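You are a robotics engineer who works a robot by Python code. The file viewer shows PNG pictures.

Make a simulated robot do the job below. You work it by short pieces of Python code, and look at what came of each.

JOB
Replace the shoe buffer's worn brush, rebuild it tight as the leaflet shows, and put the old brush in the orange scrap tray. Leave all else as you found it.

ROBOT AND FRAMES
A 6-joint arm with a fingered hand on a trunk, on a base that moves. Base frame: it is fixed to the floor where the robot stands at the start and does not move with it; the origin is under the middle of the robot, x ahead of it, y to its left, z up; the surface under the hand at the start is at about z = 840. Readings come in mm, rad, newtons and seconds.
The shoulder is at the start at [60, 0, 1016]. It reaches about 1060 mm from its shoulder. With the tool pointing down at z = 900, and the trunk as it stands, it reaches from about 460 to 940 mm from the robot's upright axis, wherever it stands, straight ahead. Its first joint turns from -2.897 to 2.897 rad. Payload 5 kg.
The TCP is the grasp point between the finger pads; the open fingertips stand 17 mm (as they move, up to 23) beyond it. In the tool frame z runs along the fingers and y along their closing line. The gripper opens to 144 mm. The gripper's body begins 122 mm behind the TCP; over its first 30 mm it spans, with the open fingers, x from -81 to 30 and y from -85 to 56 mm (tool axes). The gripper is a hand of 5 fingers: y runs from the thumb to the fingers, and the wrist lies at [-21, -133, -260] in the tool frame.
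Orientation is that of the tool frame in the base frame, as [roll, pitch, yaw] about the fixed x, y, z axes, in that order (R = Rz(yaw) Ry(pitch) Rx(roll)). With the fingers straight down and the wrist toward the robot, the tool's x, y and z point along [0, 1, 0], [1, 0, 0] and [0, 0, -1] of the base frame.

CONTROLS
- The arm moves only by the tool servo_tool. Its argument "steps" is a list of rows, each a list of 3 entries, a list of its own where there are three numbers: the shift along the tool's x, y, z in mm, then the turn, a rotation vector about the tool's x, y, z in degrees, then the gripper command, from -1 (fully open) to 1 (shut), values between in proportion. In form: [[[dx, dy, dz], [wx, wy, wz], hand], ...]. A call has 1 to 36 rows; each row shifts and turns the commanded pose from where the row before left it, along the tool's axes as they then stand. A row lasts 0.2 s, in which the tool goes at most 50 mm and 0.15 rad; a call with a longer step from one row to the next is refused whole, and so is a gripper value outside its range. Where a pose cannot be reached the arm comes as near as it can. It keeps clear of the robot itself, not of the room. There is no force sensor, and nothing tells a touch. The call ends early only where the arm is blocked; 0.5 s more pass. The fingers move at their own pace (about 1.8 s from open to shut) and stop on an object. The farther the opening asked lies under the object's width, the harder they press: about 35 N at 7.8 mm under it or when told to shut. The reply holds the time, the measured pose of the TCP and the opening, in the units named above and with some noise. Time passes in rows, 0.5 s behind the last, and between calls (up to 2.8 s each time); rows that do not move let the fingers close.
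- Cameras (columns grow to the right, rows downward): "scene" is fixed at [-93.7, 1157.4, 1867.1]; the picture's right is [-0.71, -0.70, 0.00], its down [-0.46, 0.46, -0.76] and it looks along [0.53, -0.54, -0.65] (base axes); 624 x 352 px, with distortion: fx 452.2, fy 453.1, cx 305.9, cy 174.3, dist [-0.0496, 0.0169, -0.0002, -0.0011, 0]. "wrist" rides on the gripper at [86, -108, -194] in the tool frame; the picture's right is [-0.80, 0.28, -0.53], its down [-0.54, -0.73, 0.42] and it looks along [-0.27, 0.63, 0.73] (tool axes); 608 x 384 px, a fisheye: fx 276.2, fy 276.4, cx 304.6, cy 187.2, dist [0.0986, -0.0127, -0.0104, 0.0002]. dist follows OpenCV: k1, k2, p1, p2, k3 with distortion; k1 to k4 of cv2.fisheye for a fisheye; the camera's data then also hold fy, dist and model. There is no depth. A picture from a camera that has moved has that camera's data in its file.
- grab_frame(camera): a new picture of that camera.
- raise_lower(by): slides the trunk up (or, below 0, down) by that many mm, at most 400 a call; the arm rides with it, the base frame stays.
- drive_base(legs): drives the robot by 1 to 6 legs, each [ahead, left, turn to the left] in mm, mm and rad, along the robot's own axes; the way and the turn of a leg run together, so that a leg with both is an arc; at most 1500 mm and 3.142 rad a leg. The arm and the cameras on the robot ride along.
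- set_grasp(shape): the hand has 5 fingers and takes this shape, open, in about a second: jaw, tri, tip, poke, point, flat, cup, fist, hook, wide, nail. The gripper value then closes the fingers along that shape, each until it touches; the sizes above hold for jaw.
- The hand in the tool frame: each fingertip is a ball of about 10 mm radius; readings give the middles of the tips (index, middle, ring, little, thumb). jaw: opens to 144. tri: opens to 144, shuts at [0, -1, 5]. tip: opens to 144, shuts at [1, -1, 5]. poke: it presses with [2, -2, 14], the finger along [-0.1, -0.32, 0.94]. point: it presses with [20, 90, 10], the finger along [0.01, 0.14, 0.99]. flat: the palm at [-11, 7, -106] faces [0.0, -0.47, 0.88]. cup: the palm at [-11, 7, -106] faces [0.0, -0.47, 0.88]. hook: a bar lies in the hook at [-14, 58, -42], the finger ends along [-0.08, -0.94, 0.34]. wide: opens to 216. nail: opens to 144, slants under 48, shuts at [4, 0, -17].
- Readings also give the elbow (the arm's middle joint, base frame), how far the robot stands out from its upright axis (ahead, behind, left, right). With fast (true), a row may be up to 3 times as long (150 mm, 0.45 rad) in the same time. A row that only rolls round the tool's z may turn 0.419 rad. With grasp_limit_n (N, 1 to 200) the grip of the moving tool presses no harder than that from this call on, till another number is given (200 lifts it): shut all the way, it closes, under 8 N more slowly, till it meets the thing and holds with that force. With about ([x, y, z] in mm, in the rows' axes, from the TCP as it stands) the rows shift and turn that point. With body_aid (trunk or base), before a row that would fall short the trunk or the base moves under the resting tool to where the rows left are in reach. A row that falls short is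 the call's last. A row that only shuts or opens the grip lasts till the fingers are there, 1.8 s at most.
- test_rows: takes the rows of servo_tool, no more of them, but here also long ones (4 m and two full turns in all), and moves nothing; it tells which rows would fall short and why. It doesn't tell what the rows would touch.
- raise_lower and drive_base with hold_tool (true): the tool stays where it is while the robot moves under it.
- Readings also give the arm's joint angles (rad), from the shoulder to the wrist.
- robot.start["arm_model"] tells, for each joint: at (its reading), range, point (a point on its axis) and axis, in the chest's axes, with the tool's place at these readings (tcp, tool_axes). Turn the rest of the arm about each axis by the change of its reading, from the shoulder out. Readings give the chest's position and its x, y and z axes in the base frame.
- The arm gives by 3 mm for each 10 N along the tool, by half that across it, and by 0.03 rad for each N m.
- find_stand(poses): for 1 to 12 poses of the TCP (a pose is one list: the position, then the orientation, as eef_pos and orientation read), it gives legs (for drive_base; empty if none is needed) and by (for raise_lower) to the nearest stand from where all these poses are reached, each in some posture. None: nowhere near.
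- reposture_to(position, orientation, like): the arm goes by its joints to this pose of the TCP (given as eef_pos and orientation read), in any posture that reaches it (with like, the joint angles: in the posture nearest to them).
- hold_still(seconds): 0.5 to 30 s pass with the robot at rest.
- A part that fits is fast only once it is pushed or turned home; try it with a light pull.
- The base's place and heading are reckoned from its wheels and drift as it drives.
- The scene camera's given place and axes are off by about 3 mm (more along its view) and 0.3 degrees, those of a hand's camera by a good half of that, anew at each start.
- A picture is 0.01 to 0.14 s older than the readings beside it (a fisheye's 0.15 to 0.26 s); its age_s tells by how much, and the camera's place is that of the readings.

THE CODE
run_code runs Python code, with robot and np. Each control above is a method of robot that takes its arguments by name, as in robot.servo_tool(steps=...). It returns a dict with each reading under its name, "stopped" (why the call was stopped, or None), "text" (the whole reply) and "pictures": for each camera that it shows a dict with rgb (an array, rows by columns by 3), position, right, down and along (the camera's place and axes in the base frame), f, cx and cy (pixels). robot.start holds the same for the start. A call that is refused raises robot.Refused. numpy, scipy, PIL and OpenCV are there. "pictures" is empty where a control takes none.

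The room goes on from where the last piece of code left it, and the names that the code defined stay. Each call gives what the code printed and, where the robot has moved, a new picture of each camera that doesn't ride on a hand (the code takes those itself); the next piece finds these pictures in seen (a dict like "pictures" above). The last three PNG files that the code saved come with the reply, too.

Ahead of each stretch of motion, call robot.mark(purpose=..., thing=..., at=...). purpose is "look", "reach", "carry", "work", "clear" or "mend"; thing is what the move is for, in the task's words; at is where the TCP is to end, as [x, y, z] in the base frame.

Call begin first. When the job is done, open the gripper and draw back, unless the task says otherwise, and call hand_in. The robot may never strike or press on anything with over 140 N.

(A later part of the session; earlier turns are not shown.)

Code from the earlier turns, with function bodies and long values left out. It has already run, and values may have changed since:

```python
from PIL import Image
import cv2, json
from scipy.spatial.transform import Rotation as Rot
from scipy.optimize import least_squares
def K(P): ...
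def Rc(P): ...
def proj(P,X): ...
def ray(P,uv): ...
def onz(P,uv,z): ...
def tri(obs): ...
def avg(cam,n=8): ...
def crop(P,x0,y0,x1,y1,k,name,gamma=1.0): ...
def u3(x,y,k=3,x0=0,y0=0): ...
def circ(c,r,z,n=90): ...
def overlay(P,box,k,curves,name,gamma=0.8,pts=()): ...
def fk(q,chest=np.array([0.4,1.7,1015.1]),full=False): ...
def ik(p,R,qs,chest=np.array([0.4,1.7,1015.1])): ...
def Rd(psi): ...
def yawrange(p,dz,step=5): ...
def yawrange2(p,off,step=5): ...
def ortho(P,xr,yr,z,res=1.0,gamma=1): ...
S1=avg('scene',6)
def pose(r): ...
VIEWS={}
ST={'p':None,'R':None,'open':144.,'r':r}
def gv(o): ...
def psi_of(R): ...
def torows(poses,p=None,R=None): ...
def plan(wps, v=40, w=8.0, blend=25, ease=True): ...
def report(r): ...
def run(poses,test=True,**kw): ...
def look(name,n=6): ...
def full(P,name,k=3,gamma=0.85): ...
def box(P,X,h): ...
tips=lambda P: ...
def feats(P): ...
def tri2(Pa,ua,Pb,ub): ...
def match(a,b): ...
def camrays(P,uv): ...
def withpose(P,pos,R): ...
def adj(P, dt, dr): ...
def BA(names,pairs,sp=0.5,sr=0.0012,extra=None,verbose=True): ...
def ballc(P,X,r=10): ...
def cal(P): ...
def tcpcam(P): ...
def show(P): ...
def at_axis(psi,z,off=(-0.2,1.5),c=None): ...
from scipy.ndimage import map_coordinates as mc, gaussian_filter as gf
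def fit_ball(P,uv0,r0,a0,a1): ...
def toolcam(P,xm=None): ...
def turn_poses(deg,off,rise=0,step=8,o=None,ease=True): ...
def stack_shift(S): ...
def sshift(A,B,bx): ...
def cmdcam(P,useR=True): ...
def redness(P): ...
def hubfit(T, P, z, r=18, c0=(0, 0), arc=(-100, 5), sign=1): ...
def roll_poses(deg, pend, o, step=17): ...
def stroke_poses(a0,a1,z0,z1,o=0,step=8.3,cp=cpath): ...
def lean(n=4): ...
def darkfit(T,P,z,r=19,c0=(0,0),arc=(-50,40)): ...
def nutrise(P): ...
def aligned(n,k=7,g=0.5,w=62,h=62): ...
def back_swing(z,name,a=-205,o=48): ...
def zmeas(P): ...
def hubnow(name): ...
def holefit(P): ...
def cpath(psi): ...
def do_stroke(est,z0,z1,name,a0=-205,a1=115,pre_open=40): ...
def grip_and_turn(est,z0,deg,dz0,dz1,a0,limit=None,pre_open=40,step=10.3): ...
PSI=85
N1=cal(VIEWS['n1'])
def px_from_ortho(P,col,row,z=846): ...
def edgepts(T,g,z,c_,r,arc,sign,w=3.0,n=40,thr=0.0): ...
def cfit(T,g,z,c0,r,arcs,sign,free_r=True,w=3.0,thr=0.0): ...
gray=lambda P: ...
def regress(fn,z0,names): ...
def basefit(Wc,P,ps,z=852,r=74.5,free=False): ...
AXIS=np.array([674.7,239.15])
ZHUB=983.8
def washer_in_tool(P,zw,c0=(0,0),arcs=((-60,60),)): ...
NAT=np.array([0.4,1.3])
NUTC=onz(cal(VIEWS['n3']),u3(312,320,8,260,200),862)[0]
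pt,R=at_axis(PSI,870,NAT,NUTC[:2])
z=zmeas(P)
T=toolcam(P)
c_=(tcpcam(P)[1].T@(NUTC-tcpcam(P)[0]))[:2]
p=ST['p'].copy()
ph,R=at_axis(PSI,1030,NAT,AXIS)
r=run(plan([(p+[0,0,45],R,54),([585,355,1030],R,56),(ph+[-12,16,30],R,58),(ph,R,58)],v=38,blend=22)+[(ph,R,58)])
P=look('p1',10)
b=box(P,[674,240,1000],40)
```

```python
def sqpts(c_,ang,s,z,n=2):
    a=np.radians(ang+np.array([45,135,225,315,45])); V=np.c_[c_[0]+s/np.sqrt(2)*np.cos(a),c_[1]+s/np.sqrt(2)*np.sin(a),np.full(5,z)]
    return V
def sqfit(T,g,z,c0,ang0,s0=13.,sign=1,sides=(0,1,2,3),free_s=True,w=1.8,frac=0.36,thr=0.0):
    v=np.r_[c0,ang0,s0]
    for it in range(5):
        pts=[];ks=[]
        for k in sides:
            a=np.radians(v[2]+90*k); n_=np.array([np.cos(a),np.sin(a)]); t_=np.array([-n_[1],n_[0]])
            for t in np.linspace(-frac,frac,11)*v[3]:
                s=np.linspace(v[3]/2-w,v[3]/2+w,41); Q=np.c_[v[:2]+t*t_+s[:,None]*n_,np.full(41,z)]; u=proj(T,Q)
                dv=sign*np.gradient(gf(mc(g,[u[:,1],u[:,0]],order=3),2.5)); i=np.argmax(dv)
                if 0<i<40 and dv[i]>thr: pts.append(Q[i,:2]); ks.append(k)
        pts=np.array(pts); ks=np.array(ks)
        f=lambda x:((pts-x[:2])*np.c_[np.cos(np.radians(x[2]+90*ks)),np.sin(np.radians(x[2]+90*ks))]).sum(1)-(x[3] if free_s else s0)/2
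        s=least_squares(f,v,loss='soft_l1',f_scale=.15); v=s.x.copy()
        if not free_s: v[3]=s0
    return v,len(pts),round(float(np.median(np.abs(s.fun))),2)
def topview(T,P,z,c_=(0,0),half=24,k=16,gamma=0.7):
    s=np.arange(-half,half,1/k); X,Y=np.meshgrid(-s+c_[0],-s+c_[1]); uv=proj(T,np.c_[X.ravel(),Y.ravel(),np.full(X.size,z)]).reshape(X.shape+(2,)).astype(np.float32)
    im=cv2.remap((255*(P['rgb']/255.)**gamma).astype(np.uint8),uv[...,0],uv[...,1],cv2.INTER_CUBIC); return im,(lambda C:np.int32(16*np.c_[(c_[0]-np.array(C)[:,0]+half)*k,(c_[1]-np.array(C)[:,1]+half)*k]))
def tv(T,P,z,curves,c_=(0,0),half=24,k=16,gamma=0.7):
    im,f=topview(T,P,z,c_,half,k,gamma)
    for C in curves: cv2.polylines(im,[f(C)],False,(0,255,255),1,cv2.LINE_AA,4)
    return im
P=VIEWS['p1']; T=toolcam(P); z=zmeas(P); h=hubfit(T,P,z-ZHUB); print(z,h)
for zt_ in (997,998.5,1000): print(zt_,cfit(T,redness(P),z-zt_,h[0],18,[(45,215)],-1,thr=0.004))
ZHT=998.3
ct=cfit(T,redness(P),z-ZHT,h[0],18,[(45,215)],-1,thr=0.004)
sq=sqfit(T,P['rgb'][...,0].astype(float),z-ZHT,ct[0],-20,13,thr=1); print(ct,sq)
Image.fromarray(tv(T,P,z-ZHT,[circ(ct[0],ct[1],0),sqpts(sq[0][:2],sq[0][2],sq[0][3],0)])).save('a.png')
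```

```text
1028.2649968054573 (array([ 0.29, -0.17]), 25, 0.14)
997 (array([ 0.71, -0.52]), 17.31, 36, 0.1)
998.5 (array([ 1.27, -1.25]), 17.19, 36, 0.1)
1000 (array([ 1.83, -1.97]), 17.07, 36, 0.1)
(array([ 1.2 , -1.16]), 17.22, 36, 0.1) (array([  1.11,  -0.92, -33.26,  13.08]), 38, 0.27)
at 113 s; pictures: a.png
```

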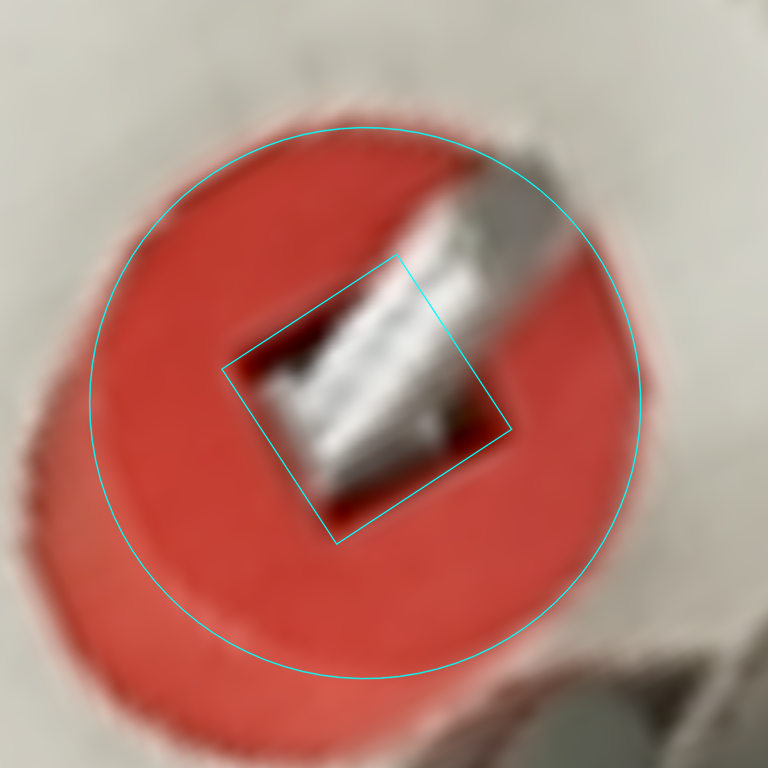

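```python
ZHT=997.5; NAT=np.array([0.3,1.3]); R=ST['R']
def padhub(P,ztop,c0=(0,1),arcs=((45,215),)):
    T=toolcam(P); z=zmeas(P); ct=cfit(T,redness(P),z-ztop,c0,17.3,arcs,-1,free_r=False,thr=0.004); return ct
ct=padhub(P,ZHT); print(ct)
p=ST['p']+R@np.r_[ct[0]-NAT,0]+[0,0,998.7-z]
r=run([(p+[0,0,d],R,52) for d in (24,14,6,1.5,0,0)])
P=look('p2',8); show(P); z=zmeas(P); T=toolcam(P); ct=padhub(P,ZHT); print(z,ct,hubfit(T,P,z-ZHUB,r=17.4),r['fingertips'])
sq=sqfit(T,P['rgb'][...,0].astype(float),z-ZHT,ct[0],-33,13,thr=1,sides=(0,3)); print(sq)
overlay(T,(250,195,340,285),8,[circ(ct[0],17.3,z-ZHT)],'a.png',0.7);
```

```text
(array([ 0.91, -0.78]), 17.3, 36, 0.11)
t 114.7 pos [673.4 236.1 999.3] psi 85.2 err [-0.79  0.3  -1.14] rot [-0.09  0.01  0.15] open 52.2 stop None
cam-TCP [674.9  235.3  999.98] -cmd [ 0.7  -0.5  -0.45] rot [-0.12  0.07  0.16]
999.6422794355724 (array([0.09, 2.32]), 17.3, 35, 0.1) (array([0.17, 1.91]), 25, 0.13) [[12.9, 35.3, 5.6], [-12.8, 35.6, 4.8], [-35.6, -10.1, -78.8], [-51.4, -11.1, -88.6], [-0.3, -37.0, 4.0]]
(array([-27.96, 116.03, -31.24, 178.72]), 1, 0.0)
at 115 s; pictures: scene, a.png
```

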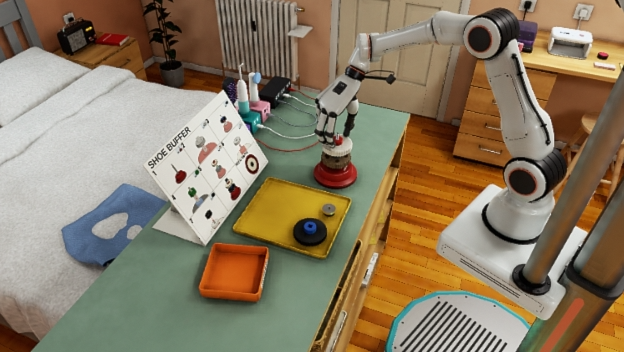

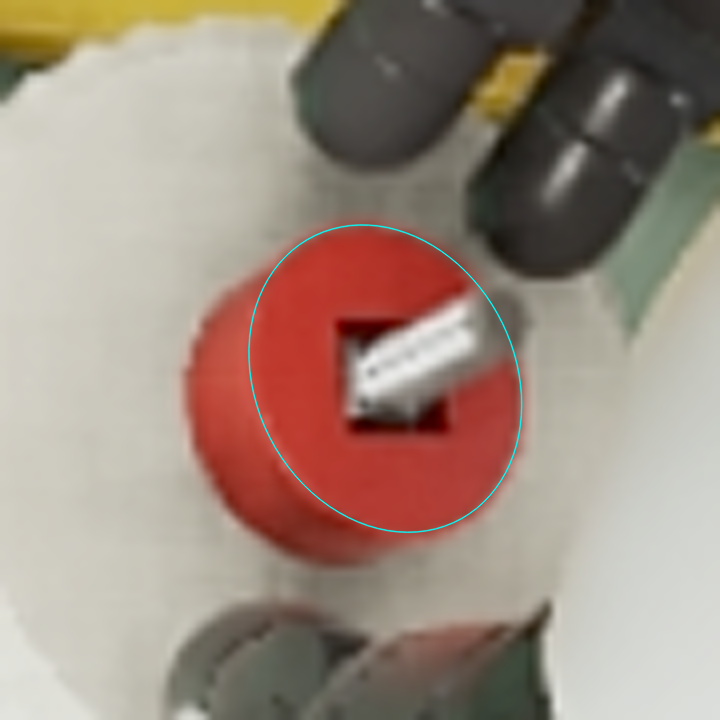

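```python
R=ST['R']; p=ST['p']+R@np.array([-0.2,0.8,0.6])
r=run([(p,R,44),(p,R,0)],grasp_limit_n=22); print(r['fingertips'])
P=look('p3',8); print(zmeas(P),hubfit(toolcam(P),P,zmeas(P)-ZHUB,r=17.4))
def baseshift():
    S=avg('scene',6); d=sshift(S1,S,(310,170,362,192)); print('base shift px',d); return S
def base_in_tool(P,zb=847.6,c0=None):
    T=toolcam(P); z=zmeas(P)
    if c0 is None: c0=(tcpcam(P)[1].T@np.r_[AXIS-tcpcam(P)[0][:2],0])[:2]
    return cfit(T,redness(P),z-zb,c0,74.5,[(-115,15)],-1,free_r=False,w=5,thr=0.004)
print(base_in_tool(P))
robot.mark(purpose='carry',thing='white pad, off the shaft',at=[675,237,1070])
r=run([(p+[0,0,d],R,0) for d in (1.5,5,10,15,19,20)]); print(r['fingertips'])
P=look('p4',8); print(zmeas(P),base_in_tool(P)); S=baseshift()
Image.fromarray(np.hstack([crop(VIEWS[n],240,195,340,295,7,None,0.7) for n in ('p3','p4')]+[crop(S,305,110,375,210,7,None,0.7)])).save('a.png')
```

```text
t 116.5 pos [ 674.3  237.4 1000.1] psi 85.0 err [-0.16  0.82  0.26] rot [-0.02  0.12  0.04] open 27.1 stop None
[[13.1, 22.9, 5.9], [-12.0, 24.2, 3.8], [-35.6, -9.6, -84.2], [-50.7, -10.3, -93.3], [0.3, -24.8, 3.7]]
999.1317420211332 (array([0.14, 0.6 ]), 18, 0.16)
(array([-0.47,  0.9 ]), 74.5, 40, 0.18)
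t 118.1 pos [ 674.   239.  1020.1] psi 85.0 err [-0.46  2.42  0.26] rot [-0.14  0.13  0.04] open 27.1 stop None
[[13.3, 22.0, 6.0], [-11.7, 22.6, 4.9], [-34.9, -6.5, -93.7], [-51.9, -7.0, -100.7], [1.5, -25.6, 3.4]]
1020.5889809648231 (array([0.6 , 0.29]), 74.5, 40, 0.27)
base shift px [ 0.01 -0.01]
at 118 s; pictures: scene, a.png
```

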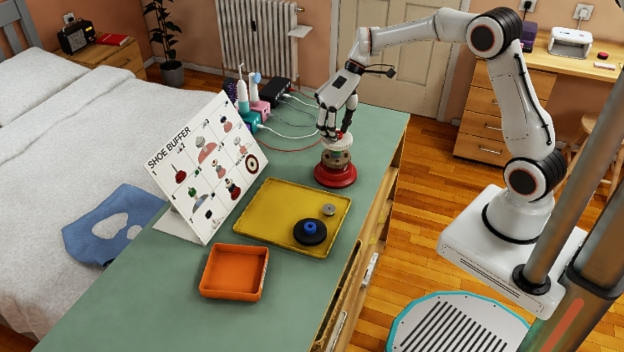

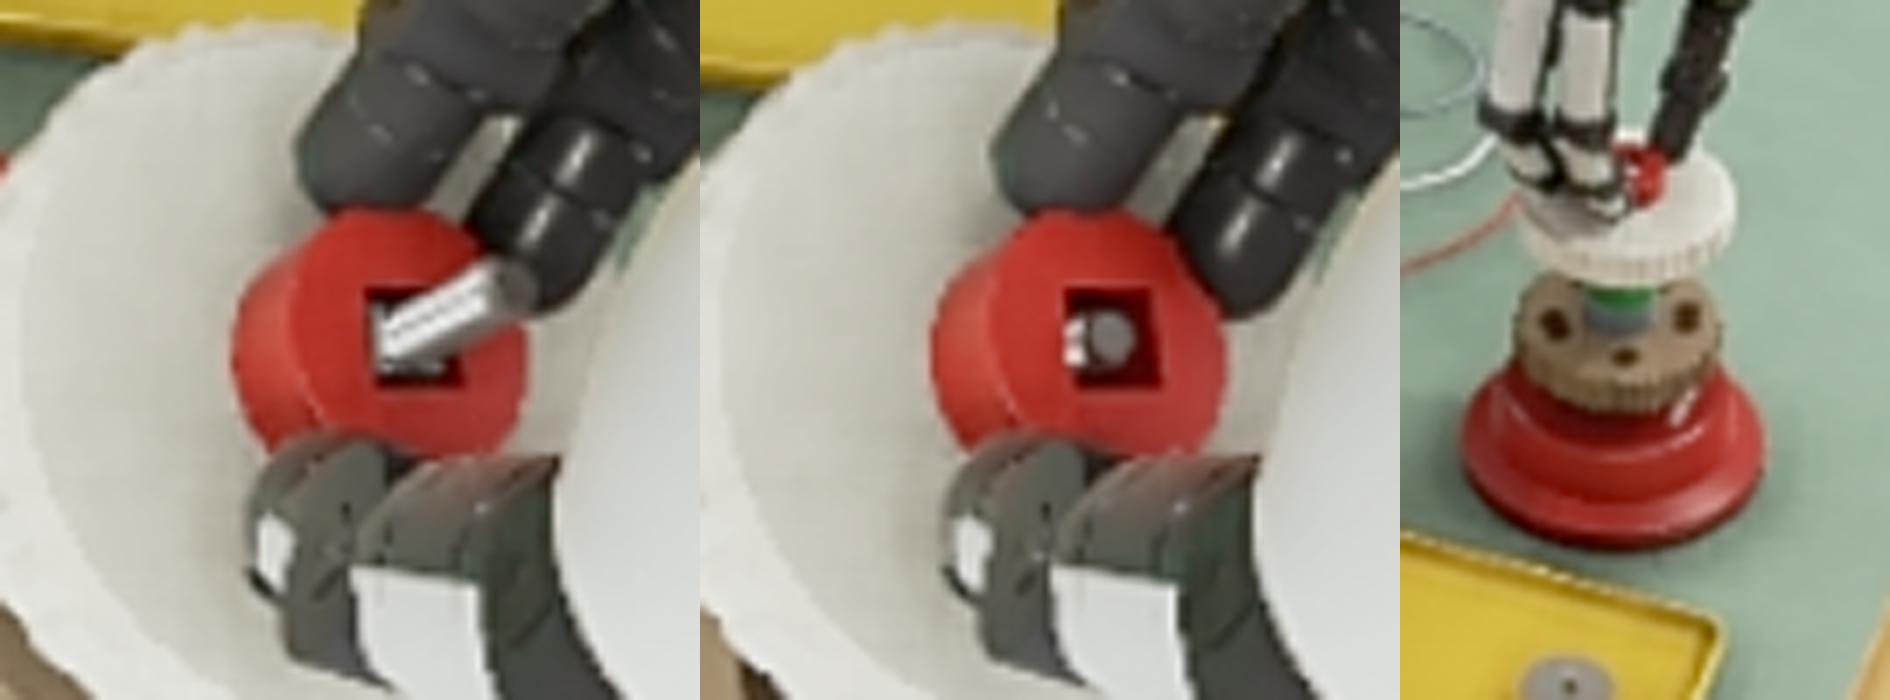

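```python
R=ST['R']; p=ST['p'].copy()
pt,_=at_axis(PSI,884,NAT,(698,543))
robot.mark(purpose='carry',thing='white pad to the yellow tray',at=list(pt))
up=[(p+[0,0,d],R,0) for d in (3,9,16,24,33,43)]
save=dict(ST); ST['p']=up[-1][0].copy()
rest=plan([(p+[0,0,70],R,0),([690,420,1075],R,0),(pt+[0,0,110],R,0),(pt+[0,0,12],R,0)],v=36,blend=22); ST.update(save)
r=run(up+rest); print(r['fingertips'],r['joint angles'])
P=look('p5',8); show(P); full(P,'a.png',2)
S=baseshift(); crop(S,255,115,375,225,8,'b.png',0.7);
```

```text
t 122.6 pos [694.5 541.4 895.1] psi 85.0 err [-3.69 -0.28 -0.9 ] rot [-0.14  0.13  0.04] open 26.9 stop None
[[13.3, 22.0, 6.0], [-13.1, 23.1, 5.0], [-34.9, -6.5, -93.7], [-51.9, -7.0, -100.7], [1.5, -25.6, 3.4]] [-0.403, 0.843, 0.0, 1.312, 0.546, 0.97, -1.855]
cam-TCP [696.09 542.42 894.2 ] -cmd [-2.09  0.75 -1.8 ] rot [-0.11  0.19  0.16]
base shift px [ 0.02 -0.02]
at 123 s; pictures: scene, a.png, b.png
```

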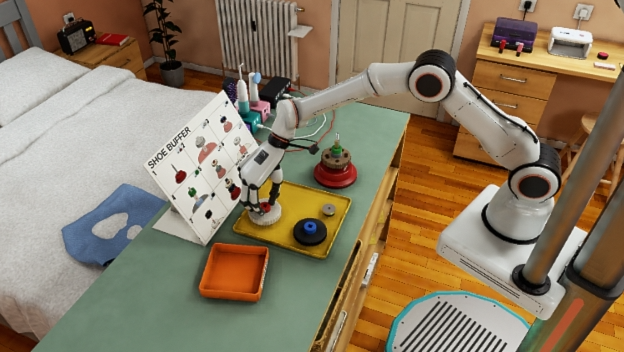

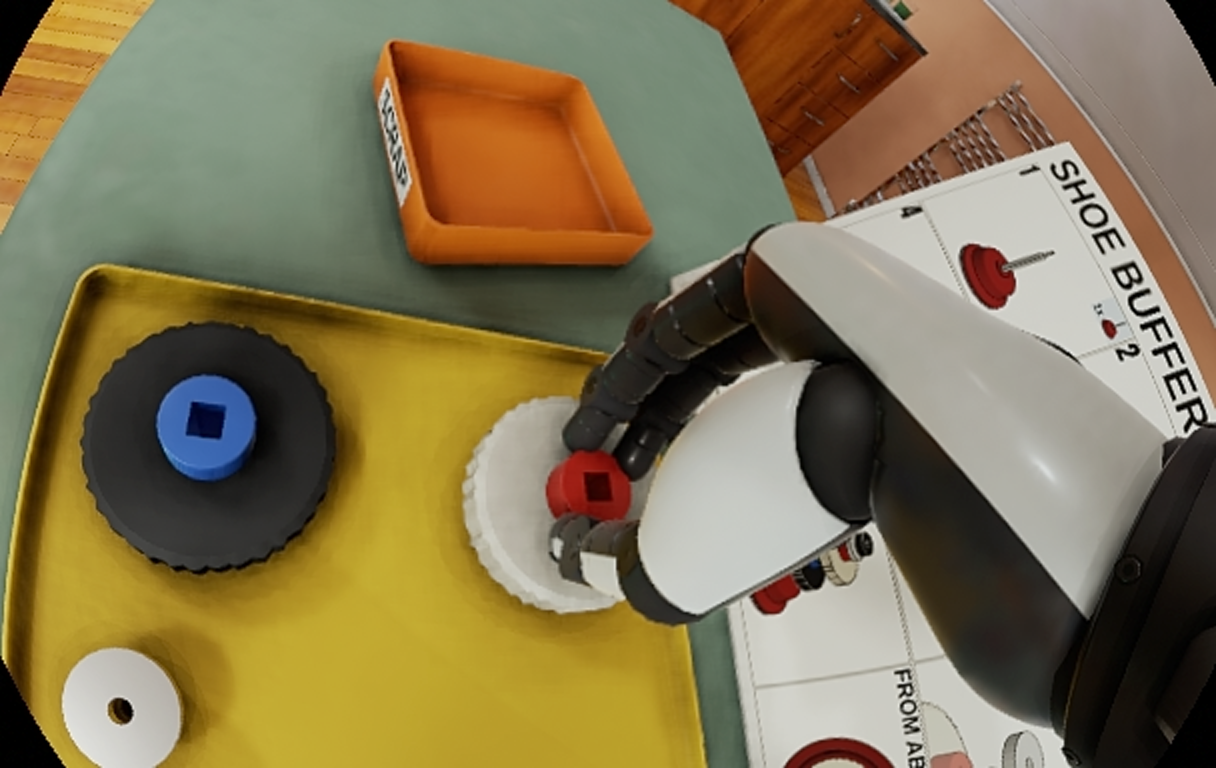

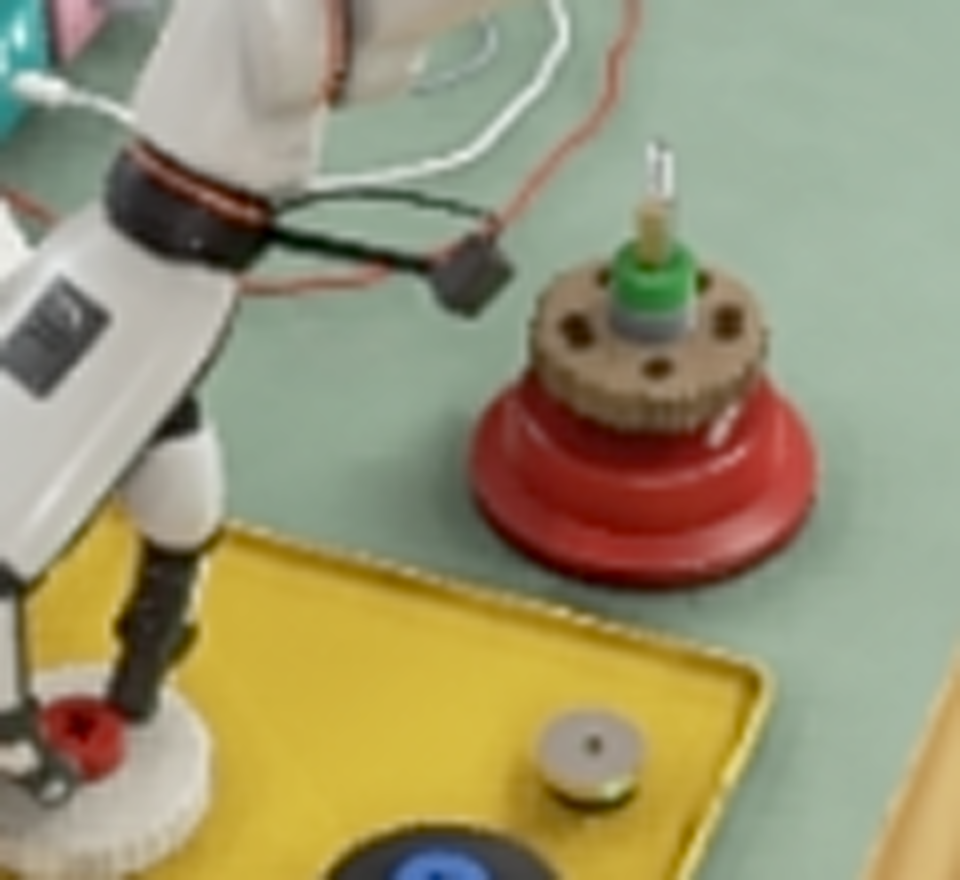

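```python
R=ST['R']; p=ST['p']+[0,0,881.5-zmeas(P)]
r=run([(p+[0,0,d],R,0) for d in (8,3,0.5,0,0)]); P=look('p6',8); show(P); print(r['fingertips'])
robot.mark(purpose='clear',thing='white pad',at=list(p+[0,0,30]))
r=run([(p,R,50)]); P=look('p7',8); show(P)
PAD_REL=dict(pose=(ST['p'].copy(),ST['R'].copy()),view='p7')
def blueness(P):
    im=P['rgb'].astype(float); return im[...,2]-im[...,0]
for n in ('p5','p6','p7'):
    Q=cal(VIEWS[n]); g=VIEWS[n]['rgb'][...,2].astype(float)
    ct=cfit(Q,g,880.5,(546.5,497.5),18,[(0,360)],-1,thr=1); sq=sqfit(Q,g,880.5,ct[0],50,13,thr=1); print(n,ct,sq)
    z=zmeas(VIEWS[n]); T=toolcam(VIEWS[n]); print('   pad hub',cfit(T,redness(VIEWS[n]),1.6,(0,1),17.3,[(130,230)],-1,free_r=False,thr=0.004),sqfit(T,VIEWS[n]['rgb'][...,0].astype(float),1.6,(0.3,1.3),-33,13,thr=1))
a=tv(Q,P,880.5,[circ(ct[0],ct[1],0),sqpts(sq[0][:2],sq[0][2],sq[0][3],0)],c_=ct[0],half=22)
Image.fromarray(np.hstack([a,crop(P,250,195,338,283,8,None,0.7)])).save('a.png')
Q=cal(VIEWS['p5'])
for nme,a_,b_ in (('oNL',(389,41),(613,53)),('oFL',(579,77),(730,94)),('oFR',(652,233),(801,211)),('oNR',(418,222),(662,196))):
    print(nme,tri([(Q,u3(*a_,2)),(N1,u3(*b_,2))]))
```

```text
t 123.6 pos [696.6 541.8 882.6] psi 85.3 err [-1.59  0.12 -0.25] rot [-0.08  0.12  0.33] open 26.9 stop None
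cam-TCP [697.18 543.14 882.6 ] -cmd [-1.01  1.46 -0.25] rot [-0.08  0.22  0.1 ]
[[13.3, 22.0, 6.0], [-13.1, 23.1, 5.0], [-34.9, -6.5, -93.7], [-51.9, -7.0, -100.7], [1.5, -25.6, 3.4]]
t 125.3 pos [696.6 542.1 882.5] psi 85.1 err [-1.59  0.42 -0.35] rot [-0.14  0.13  0.1 ] open 51.6 stop None
cam-TCP [697.22 543.41 882.55] -cmd [-0.97  1.73 -0.29] rot [-0.08  0.19  0.1 ]
p5 (array([546.31, 498.54]), 17.91, 40, 0.13) (array([546.23, 498.88,  22.82,  13.  ]), 44, 0.08)
   pad hub (array([-0.34,  1.8 ]), 17.3, 40, 0.5) (array([ -0.39,   0.99, -29.22,  13.07]), 44, 0.06)
p6 (array([545.17, 498.  ]), 17.89, 40, 0.1) (array([545.14, 498.2 ,  22.6 ,  12.9 ]), 44, 0.09)
   pad hub (array([-0.25,  1.87]), 17.3, 40, 0.53) (array([ -0.4 ,   0.98, -29.68,  13.03]), 44, 0.09)
p7 (array([545.03, 497.92]), 17.9, 40, 0.1) (array([545.01, 498.15,  22.69,  12.93]), 44, 0.09)
   pad hub (array([-0.59,  0.08]), 17.3, 40, 0.11) (array([ -0.7 ,   0.66, -27.91,  13.18]), 44, 0.16)
oNL (array([480.04, 767.94, 871.41]), [0.5, 0.5])
oFL (array([601.38, 856.37, 876.58]), [2.4, 2.4])
oFR (array([698.1 , 738.18, 875.28]), [1.3, 1.3])
oNR (array([569.43, 659.62, 848.14]), [3.0, 3.0])
at 125 s; pictures: scene, a.png
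```

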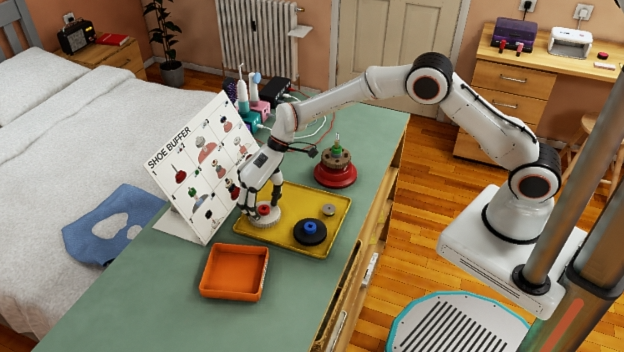

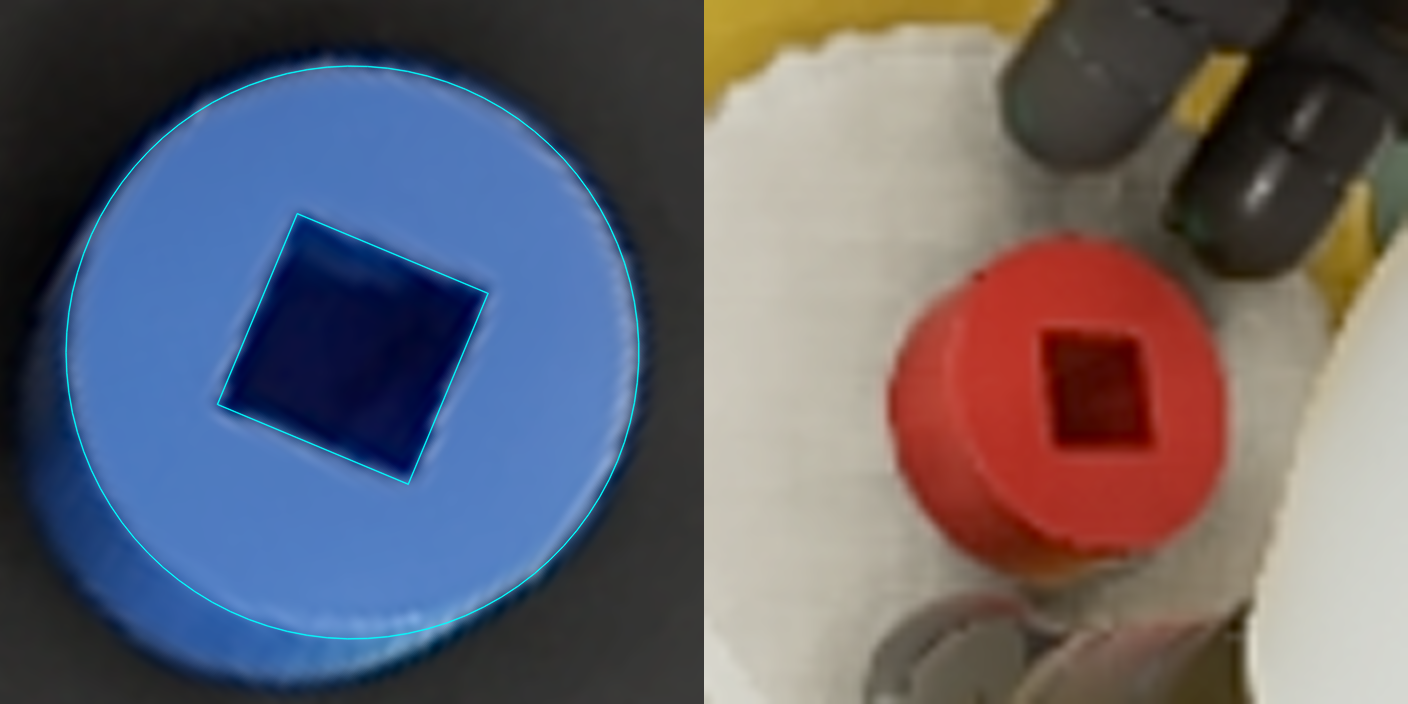

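```python
robot.mark(purpose='reach',thing='green spacer',at=[675,238,962])
p=ST['p'].copy(); ph,R=at_axis(PSI,1012,NAT,AXIS)
r=run(plan([(p+[0,0,50],R,50),([690,420,1050],R,56),(ph+[0,12,55],R,58),(ph+[0,0,30],R,58),(ph,R,58)],v=38,blend=20)+[(ph,R,58)])
P=look('s1',10); show(P); b=box(P,[674,240,980],42); print(b)
crop(P,*b,12,'a.png',0.7)
```

```text
t 128.3 pos [ 676.   236.6 1011.8] psi 85.2 err [ 1.11 -1.23 -0.2 ] rot [0.11 0.22 0.15] open 57.4 stop None
cam-TCP [ 676.91  236.99 1012.05] -cmd [ 2.02 -0.84  0.05] rot [0.06 0.1  0.22]
(237, 208, 321, 292)
at 128 s; pictures: scene, a.png
```

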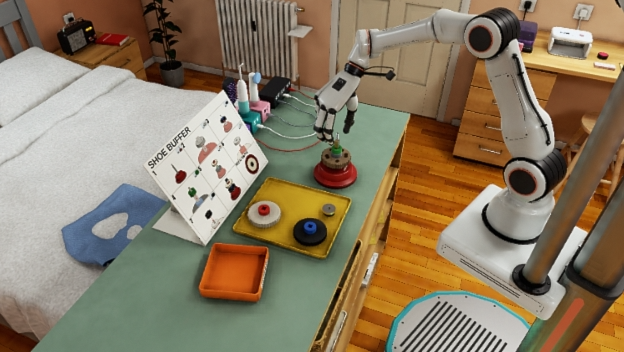

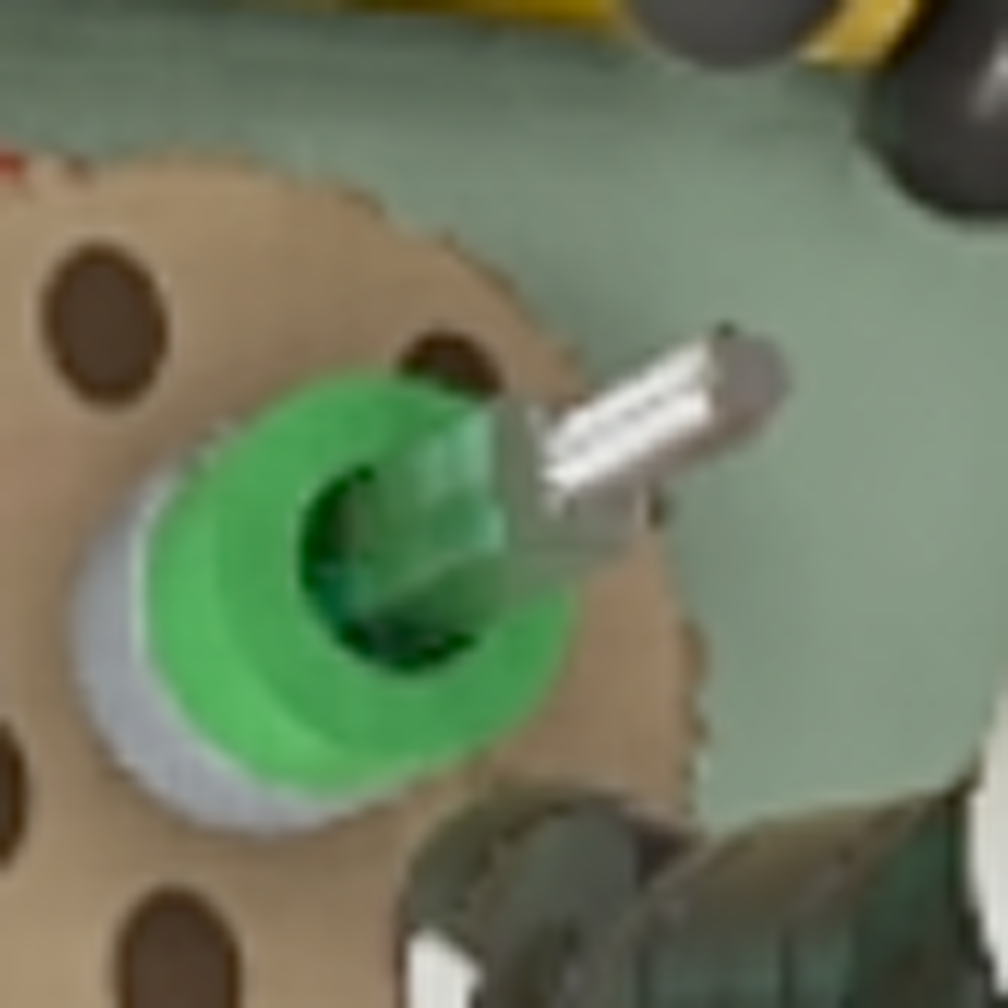

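```python
P=VIEWS['s1']; T=toolcam(P); z=zmeas(P); bt=base_in_tool(P); print(z,bt,(tcpcam(P)[1].T@np.r_[AXIS-tcpcam(P)[0][:2],0])[:2])
def greenness(P):
    im=P['rgb'].astype(float); return im[...,1]-im[...,0]
c_=np.array([1.6,1.6])
def height_of(uv,c_,T=T,z=z):
    f=lambda h:np.linalg.norm(onz(T,uv,z-h)[0,:2]-c_); hs=np.arange(900,1030,0.1); e=[f(h) for h in hs]; return round(hs[np.argmin(e)],1),round(min(e),2)
print('stud tip',height_of(u3(745,383,12,237,208),c_))
for zz in (963,965,967): print(zz,cfit(T,P['rgb'][...,1].astype(float),z-zz,c_,9.2,[(-140,30)],1,thr=1),cfit(T,greenness(P),z-zz,c_,17.5,[(20,100),(170,235)],-1,thr=1))
cur=[circ(c_,17.5,z-965),circ(c_,17.5,z-949),circ(c_,17.8,z-934),sqpts(c_,-27.4,12,z-995),circ(c_,3.7,z-1020.5),circ(c_,9.2,z-965)]
overlay(T,(237,208,321,292),12,cur,'a.png',0.7);
```

```text
1011.9252280424798 (array([2.29, 0.72]), 74.5, 40, 0.25) [2.38 1.97]
stud tip (np.float64(1013.7), np.float64(0.6))
963 (array([ 4.18, -0.79]), 8.95, 40, 0.1) (array([ 4.14, -0.77]), 16.47, 80, 0.05)
965 (array([ 4.85, -1.69]), 8.87, 40, 0.1) (array([ 4.81, -1.67]), 16.33, 80, 0.01)
967 (array([ 5.51, -2.58]), 8.81, 40, 0.1) (array([ 5.47, -2.57]), 16.19, 80, 0.09)
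at 128 s; pictures: a.png
```

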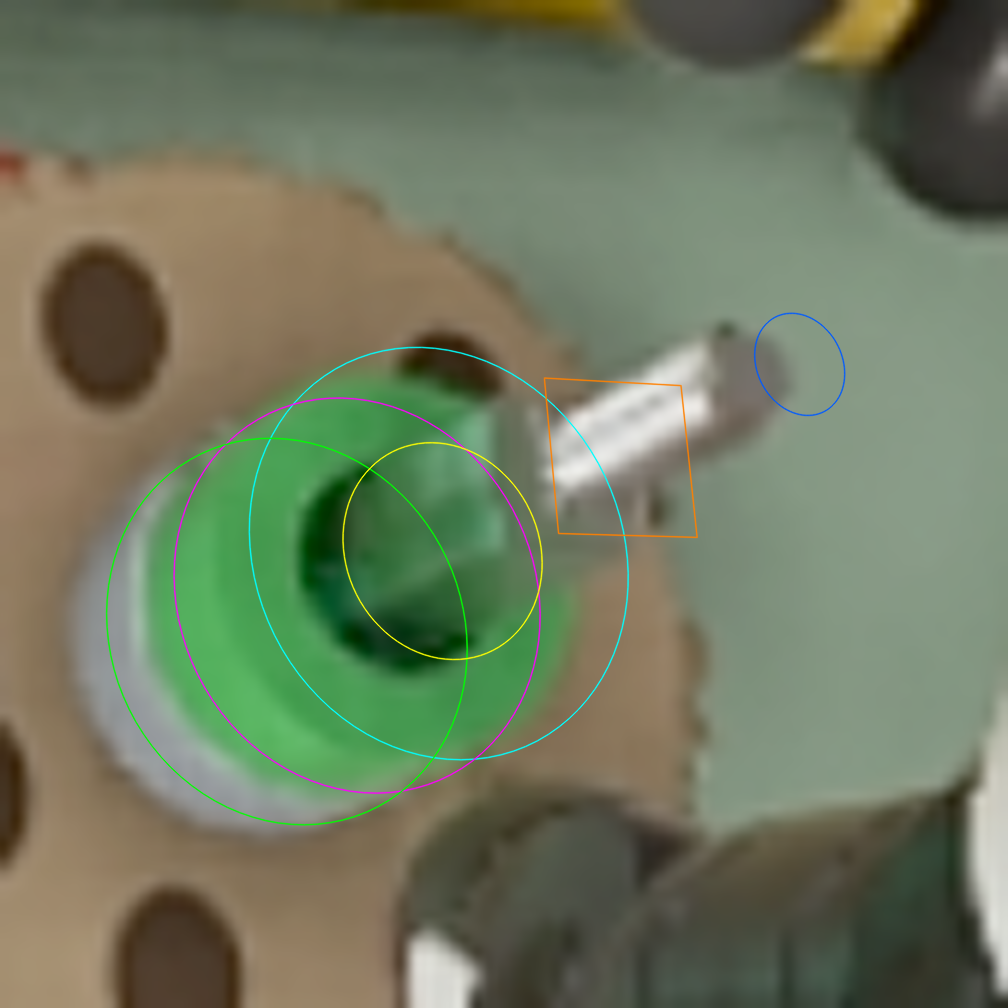

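```python
def wcam(P):
    T=toolcam(P); pc,Rc_=tcpcam(P); pe,Re=pose(P['r']); p=(pc+pe)/2; R=Rot.from_matrix([Rc_,Re]).mean().as_matrix()
    return withpose(P,p+R@T['position'],Rc(T)@R.T)
stud={'p1':u3(650,458,13,243,211),'p2':u3(497,315,8,250,195),'p3':u3(513,287,7,240,195),'p4':u3(410,338,7,240,195),'s1':u3(745,383,12,237,208),'k2':u3(686,495,9,212,199),'k3b':u3(555,435,10,242,199),'k1':u3(663,508,9,192,194)}
for n,uv in stud.items():
    Wc=wcam(VIEWS[n]); hs=np.arange(1000,1030,.1); e=[np.linalg.norm(onz(Wc,uv,h)[0,:2]-AXIS) for h in hs]
    ps=psi_of(VIEWS[n]['cmd'][1]); bf=basefit(Wc,VIEWS[n],ps,z=847.6)
    print(n,'tip z',round(hs[np.argmin(e)],1),round(min(e),2),'base',bf[0]-AXIS,bf[3])
S=avg('scene',10)
Image.fromarray(np.hstack([crop(S1,305,110,370,195,9,None,0.7),crop(S,305,110,370,195,9,None,0.7)])).save('a.png')
full(VIEWS['s1'],'b.png',2)
```

```text
p1 tip z 1016.8 0.07 base [-0.19 -1.51] 0.23
p2 tip z 1017.5 0.08 base [ 0.21 -1.38] 0.18
p3 tip z 1018.2 0.67 base [-0.54 -1.28] 0.18
p4 tip z 1018.4 0.19 base [-1.53 -0.9 ] 0.33
s1 tip z 1013.3 0.05 base [-0.92 -1.22] 0.18
k2 tip z 1021.4 0.99 base [-0.23  1.18] 0.18
k3b tip z 1019.3 0.51 base [1.3 0.8] 0.31
k1 tip z 1019.4 0.43 base [0.28 1.31] 0.34
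at 128 s; pictures: a.png, b.png
```

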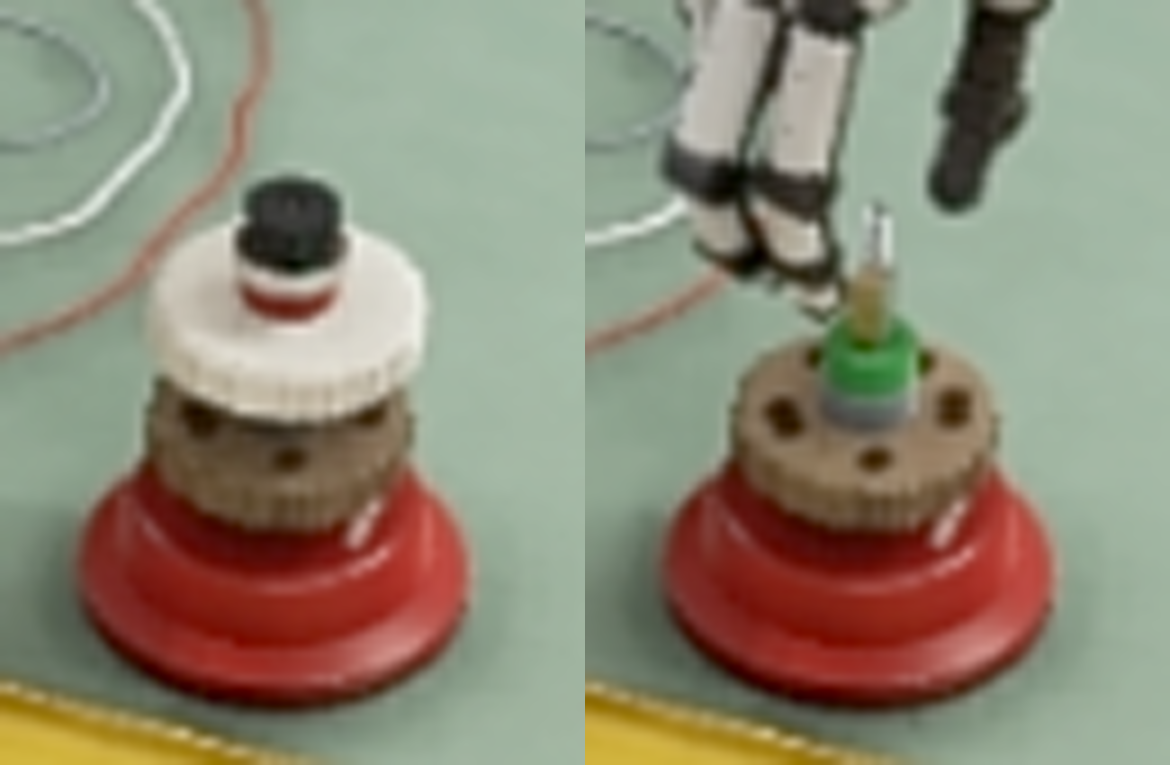

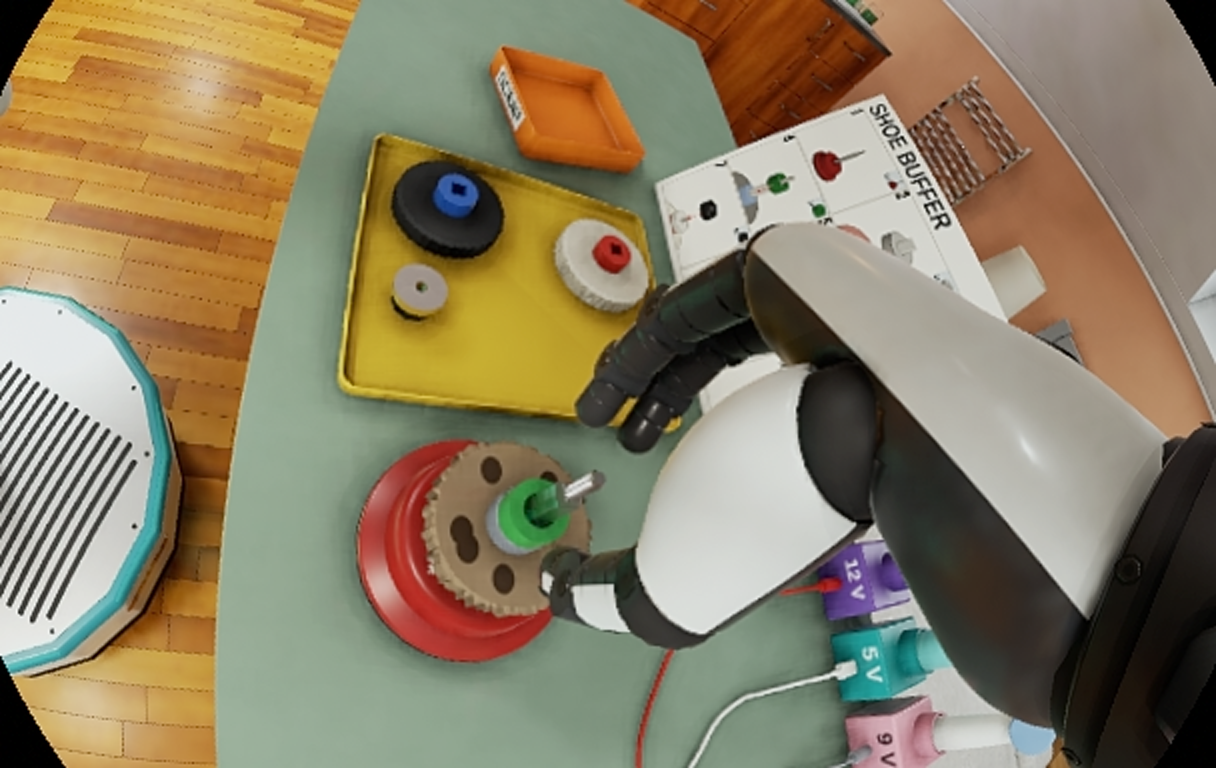

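```python
def settle(t=0.5):
    r=robot.hold_still(seconds=t); ST['r']=r; report(r); return r
r=settle(); P=look('s2',10); show(P)
print('image shift at stud',sshift(VIEWS['s1'],P,(270,228,306,256)),'far',sshift(VIEWS['s1'],P,(410,60,480,110)))
T=toolcam(P); z=zmeas(P); bt=base_in_tool(P); print(z,bt,(tcpcam(P)[1].T@np.r_[AXIS-tcpcam(P)[0][:2],0])[:2])
for zz in (959,961,963): print(zz,cfit(T,P['rgb'][...,1].astype(float),z-zz,(3,0),9.1,[(-140,30)],1,thr=1))
```

```text
t 128.8 pos [ 676.2  236.3 1012.1] psi 85.1 err [ 1.31 -1.53  0.1 ] rot [-0.02  0.17  0.1 ] open 57.4 stop None
cam-TCP [ 677.09  236.77 1012.37] -cmd [ 2.2  -1.06  0.37] rot [-0.03 -0.01  0.21]
image shift at stud [ 2.37 -1.09] far [ 2.17 -1.32]
1012.2350696785822 (array([2.3 , 1.64]), 74.5, 40, 0.17) [2.58 2.17]
959 (array([1.54, 2.75]), 9.03, 40, 0.1)
961 (array([2.25, 1.82]), 8.93, 40, 0.1)
963 (array([2.89, 0.93]), 8.88, 40, 0.1)
at 129 s; pictures: scene
```

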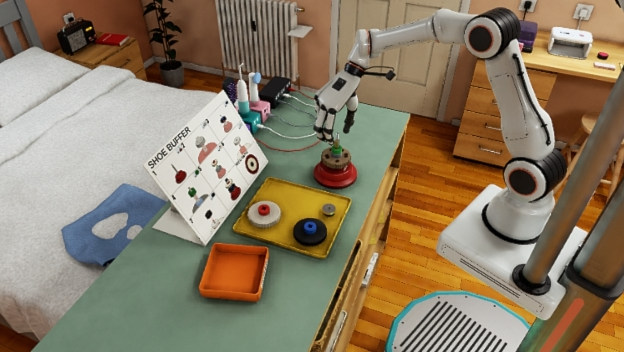

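```python
c_=np.array([2.3,1.75])
print('stud tip',height_of(np.array(u3(745,383,12,237,208))+[2.5,-1.15],c_,T,z))
cur=[circ(c_,16.5,z-961),circ(c_,16.5,z-946),circ(c_,17.8,z-946),circ(c_,17.8,z-931),sqpts(c_,-27.4,12,z-992),circ(c_,3.7,z-1018)]
a=overlay(T,(237,208,321,292),11,cur,None,0.7)
b_=tv(T,P,z-992,[sqpts(c_,-27.4,12,0)],c_=c_,half=21,k=22,gamma=0.9)
Image.fromarray(np.hstack([a,b_])).save('a.png')
```

```text
stud tip (np.float64(1018.4), np.float64(0.19))
at 129 s; pictures: a.png
```

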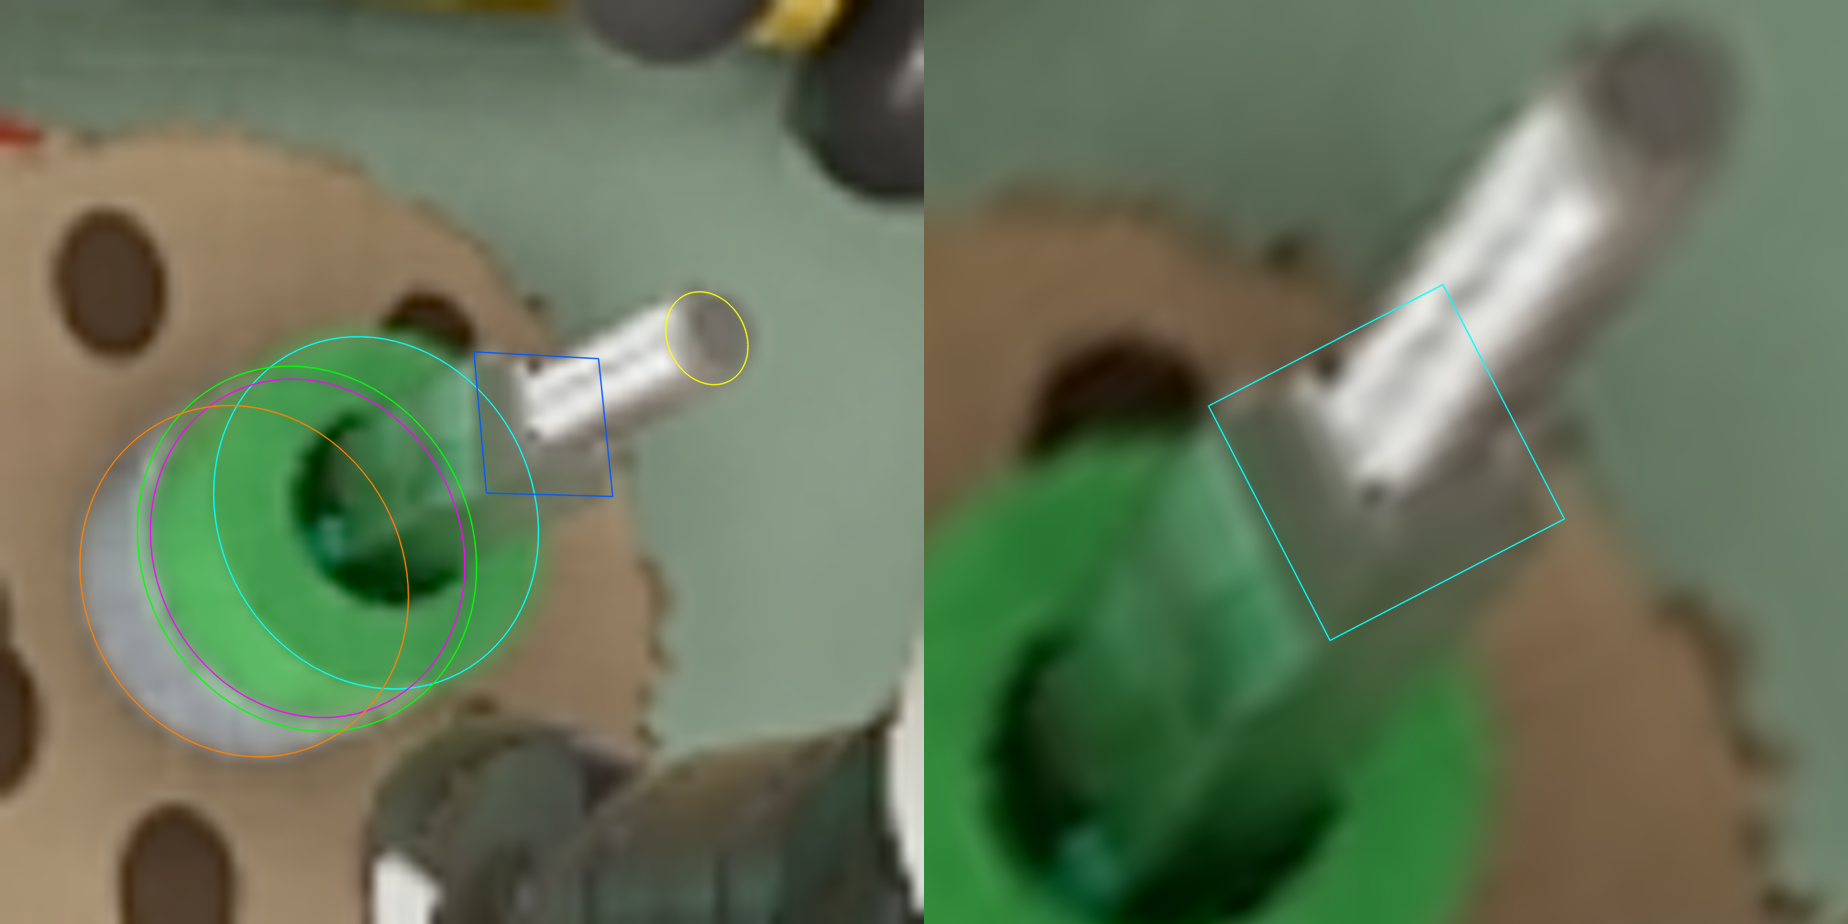

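```python
ZSP=961.; NAT=np.array([0.3,1.4]); R=ST['R']
def spacer_in_tool(P,ztop,c0=(0.3,1.4),arcs=((25,100),(170,235))):
    return cfit(toolcam(P),greenness(P),zmeas(P)-ztop,c0,16.6,arcs,-1,free_r=False,thr=1)
p=ST['p']+R@np.r_[c_-NAT,0]+[0,0,961.0-z]
r=run([(p+[0,0,d],R,52) for d in (46,36,24,13,5,1,0,0)])
P=look('s3',8); show(P); z=zmeas(P); sp=spacer_in_tool(P,ZSP); print(z,sp,base_in_tool(P))
overlay(toolcam(P),(250,195,340,285),8,[circ(sp[0],16.6,z-ZSP)],'a.png',0.7);
```

```text
t 130.7 pos [671.9 238.1 961.1] psi 85.2 err [-1.02 -0.25  0.34] rot [-0.14  0.13  0.15] open 51.4 stop None
cam-TCP [673.61 238.07 960.18] -cmd [ 0.68 -0.28 -0.59] rot [-0.12  0.14  0.14]
960.639275602841 (array([-1.85,  0.25]), 16.6, 79, 0.2) (array([-1.85, -0.11]), 74.5, 40, 0.17)
at 131 s; pictures: scene, a.png
```

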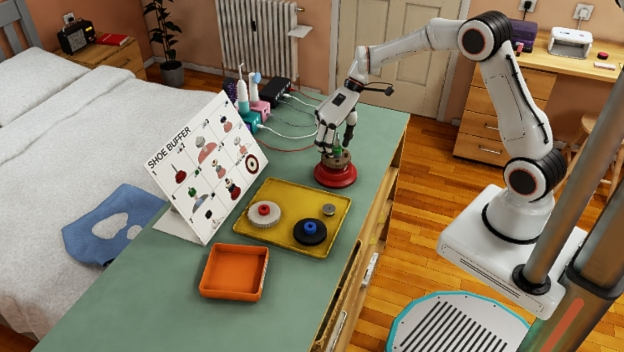

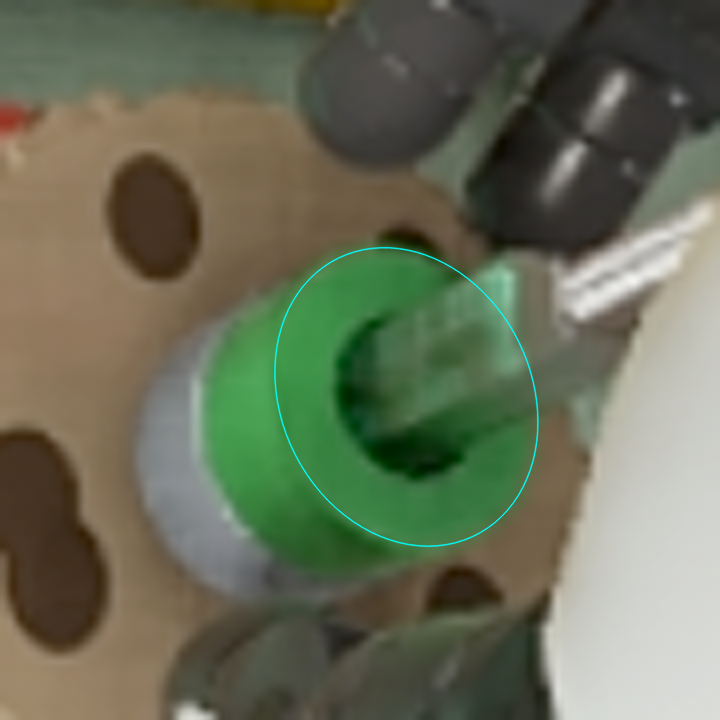

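```python
R=ST['R']; p=ST['p']+R@np.array([-1.9,-1.0,-0.4])
r=run([(p,R,44),(p,R,0)],grasp_limit_n=15); print(r['fingertips'])
P=look('s4',8); print(zmeas(P),base_in_tool(P))
robot.mark(purpose='carry',thing='green spacer, off the shaft',at=[675,237,1045])
r=run([(p+[0,0,d],R,0) for d in (2,7,15,24,33,41,48,52,53,53)]); print(r['fingertips'])
P=look('s5',8); print(zmeas(P),base_in_tool(P)); S=baseshift()
Image.fromarray(np.hstack([crop(VIEWS[n],240,195,340,295,7,None,0.7) for n in ('s4','s5')])).save('a.png')
```

```text
t 132.6 pos [675.  236.6 961. ] psi 85.0 err [ 0.27 -0.59 -0.16] rot [-0.09  0.01  0.04] open 25.7 stop None
[[12.2, 24.1, 5.4], [-11.8, 22.1, 6.3], [-35.0, -9.5, -81.1], [-51.0, -11.8, -90.8], [0.1, -23.4, 4.1]]
960.5072654418484 (array([1.09, 0.48]), 74.5, 40, 0.17)
t 134.9 pos [ 675.8  238.7 1013.1] psi 85.2 err [ 1.07  1.51 -1.06] rot [-0.02  0.12  0.15] open 22.8 stop None
[[12.7, 23.2, 6.9], [-12.4, 21.3, 5.5], [-36.1, -7.1, -91.3], [-53.2, -8.6, -99.8], [0.1, -23.4, 4.1]]
1013.5391500944893 (array([2.12, 0.12]), 74.5, 40, 0.25)
base shift px [ 0.   -0.01]
at 135 s; pictures: scene, a.png
```

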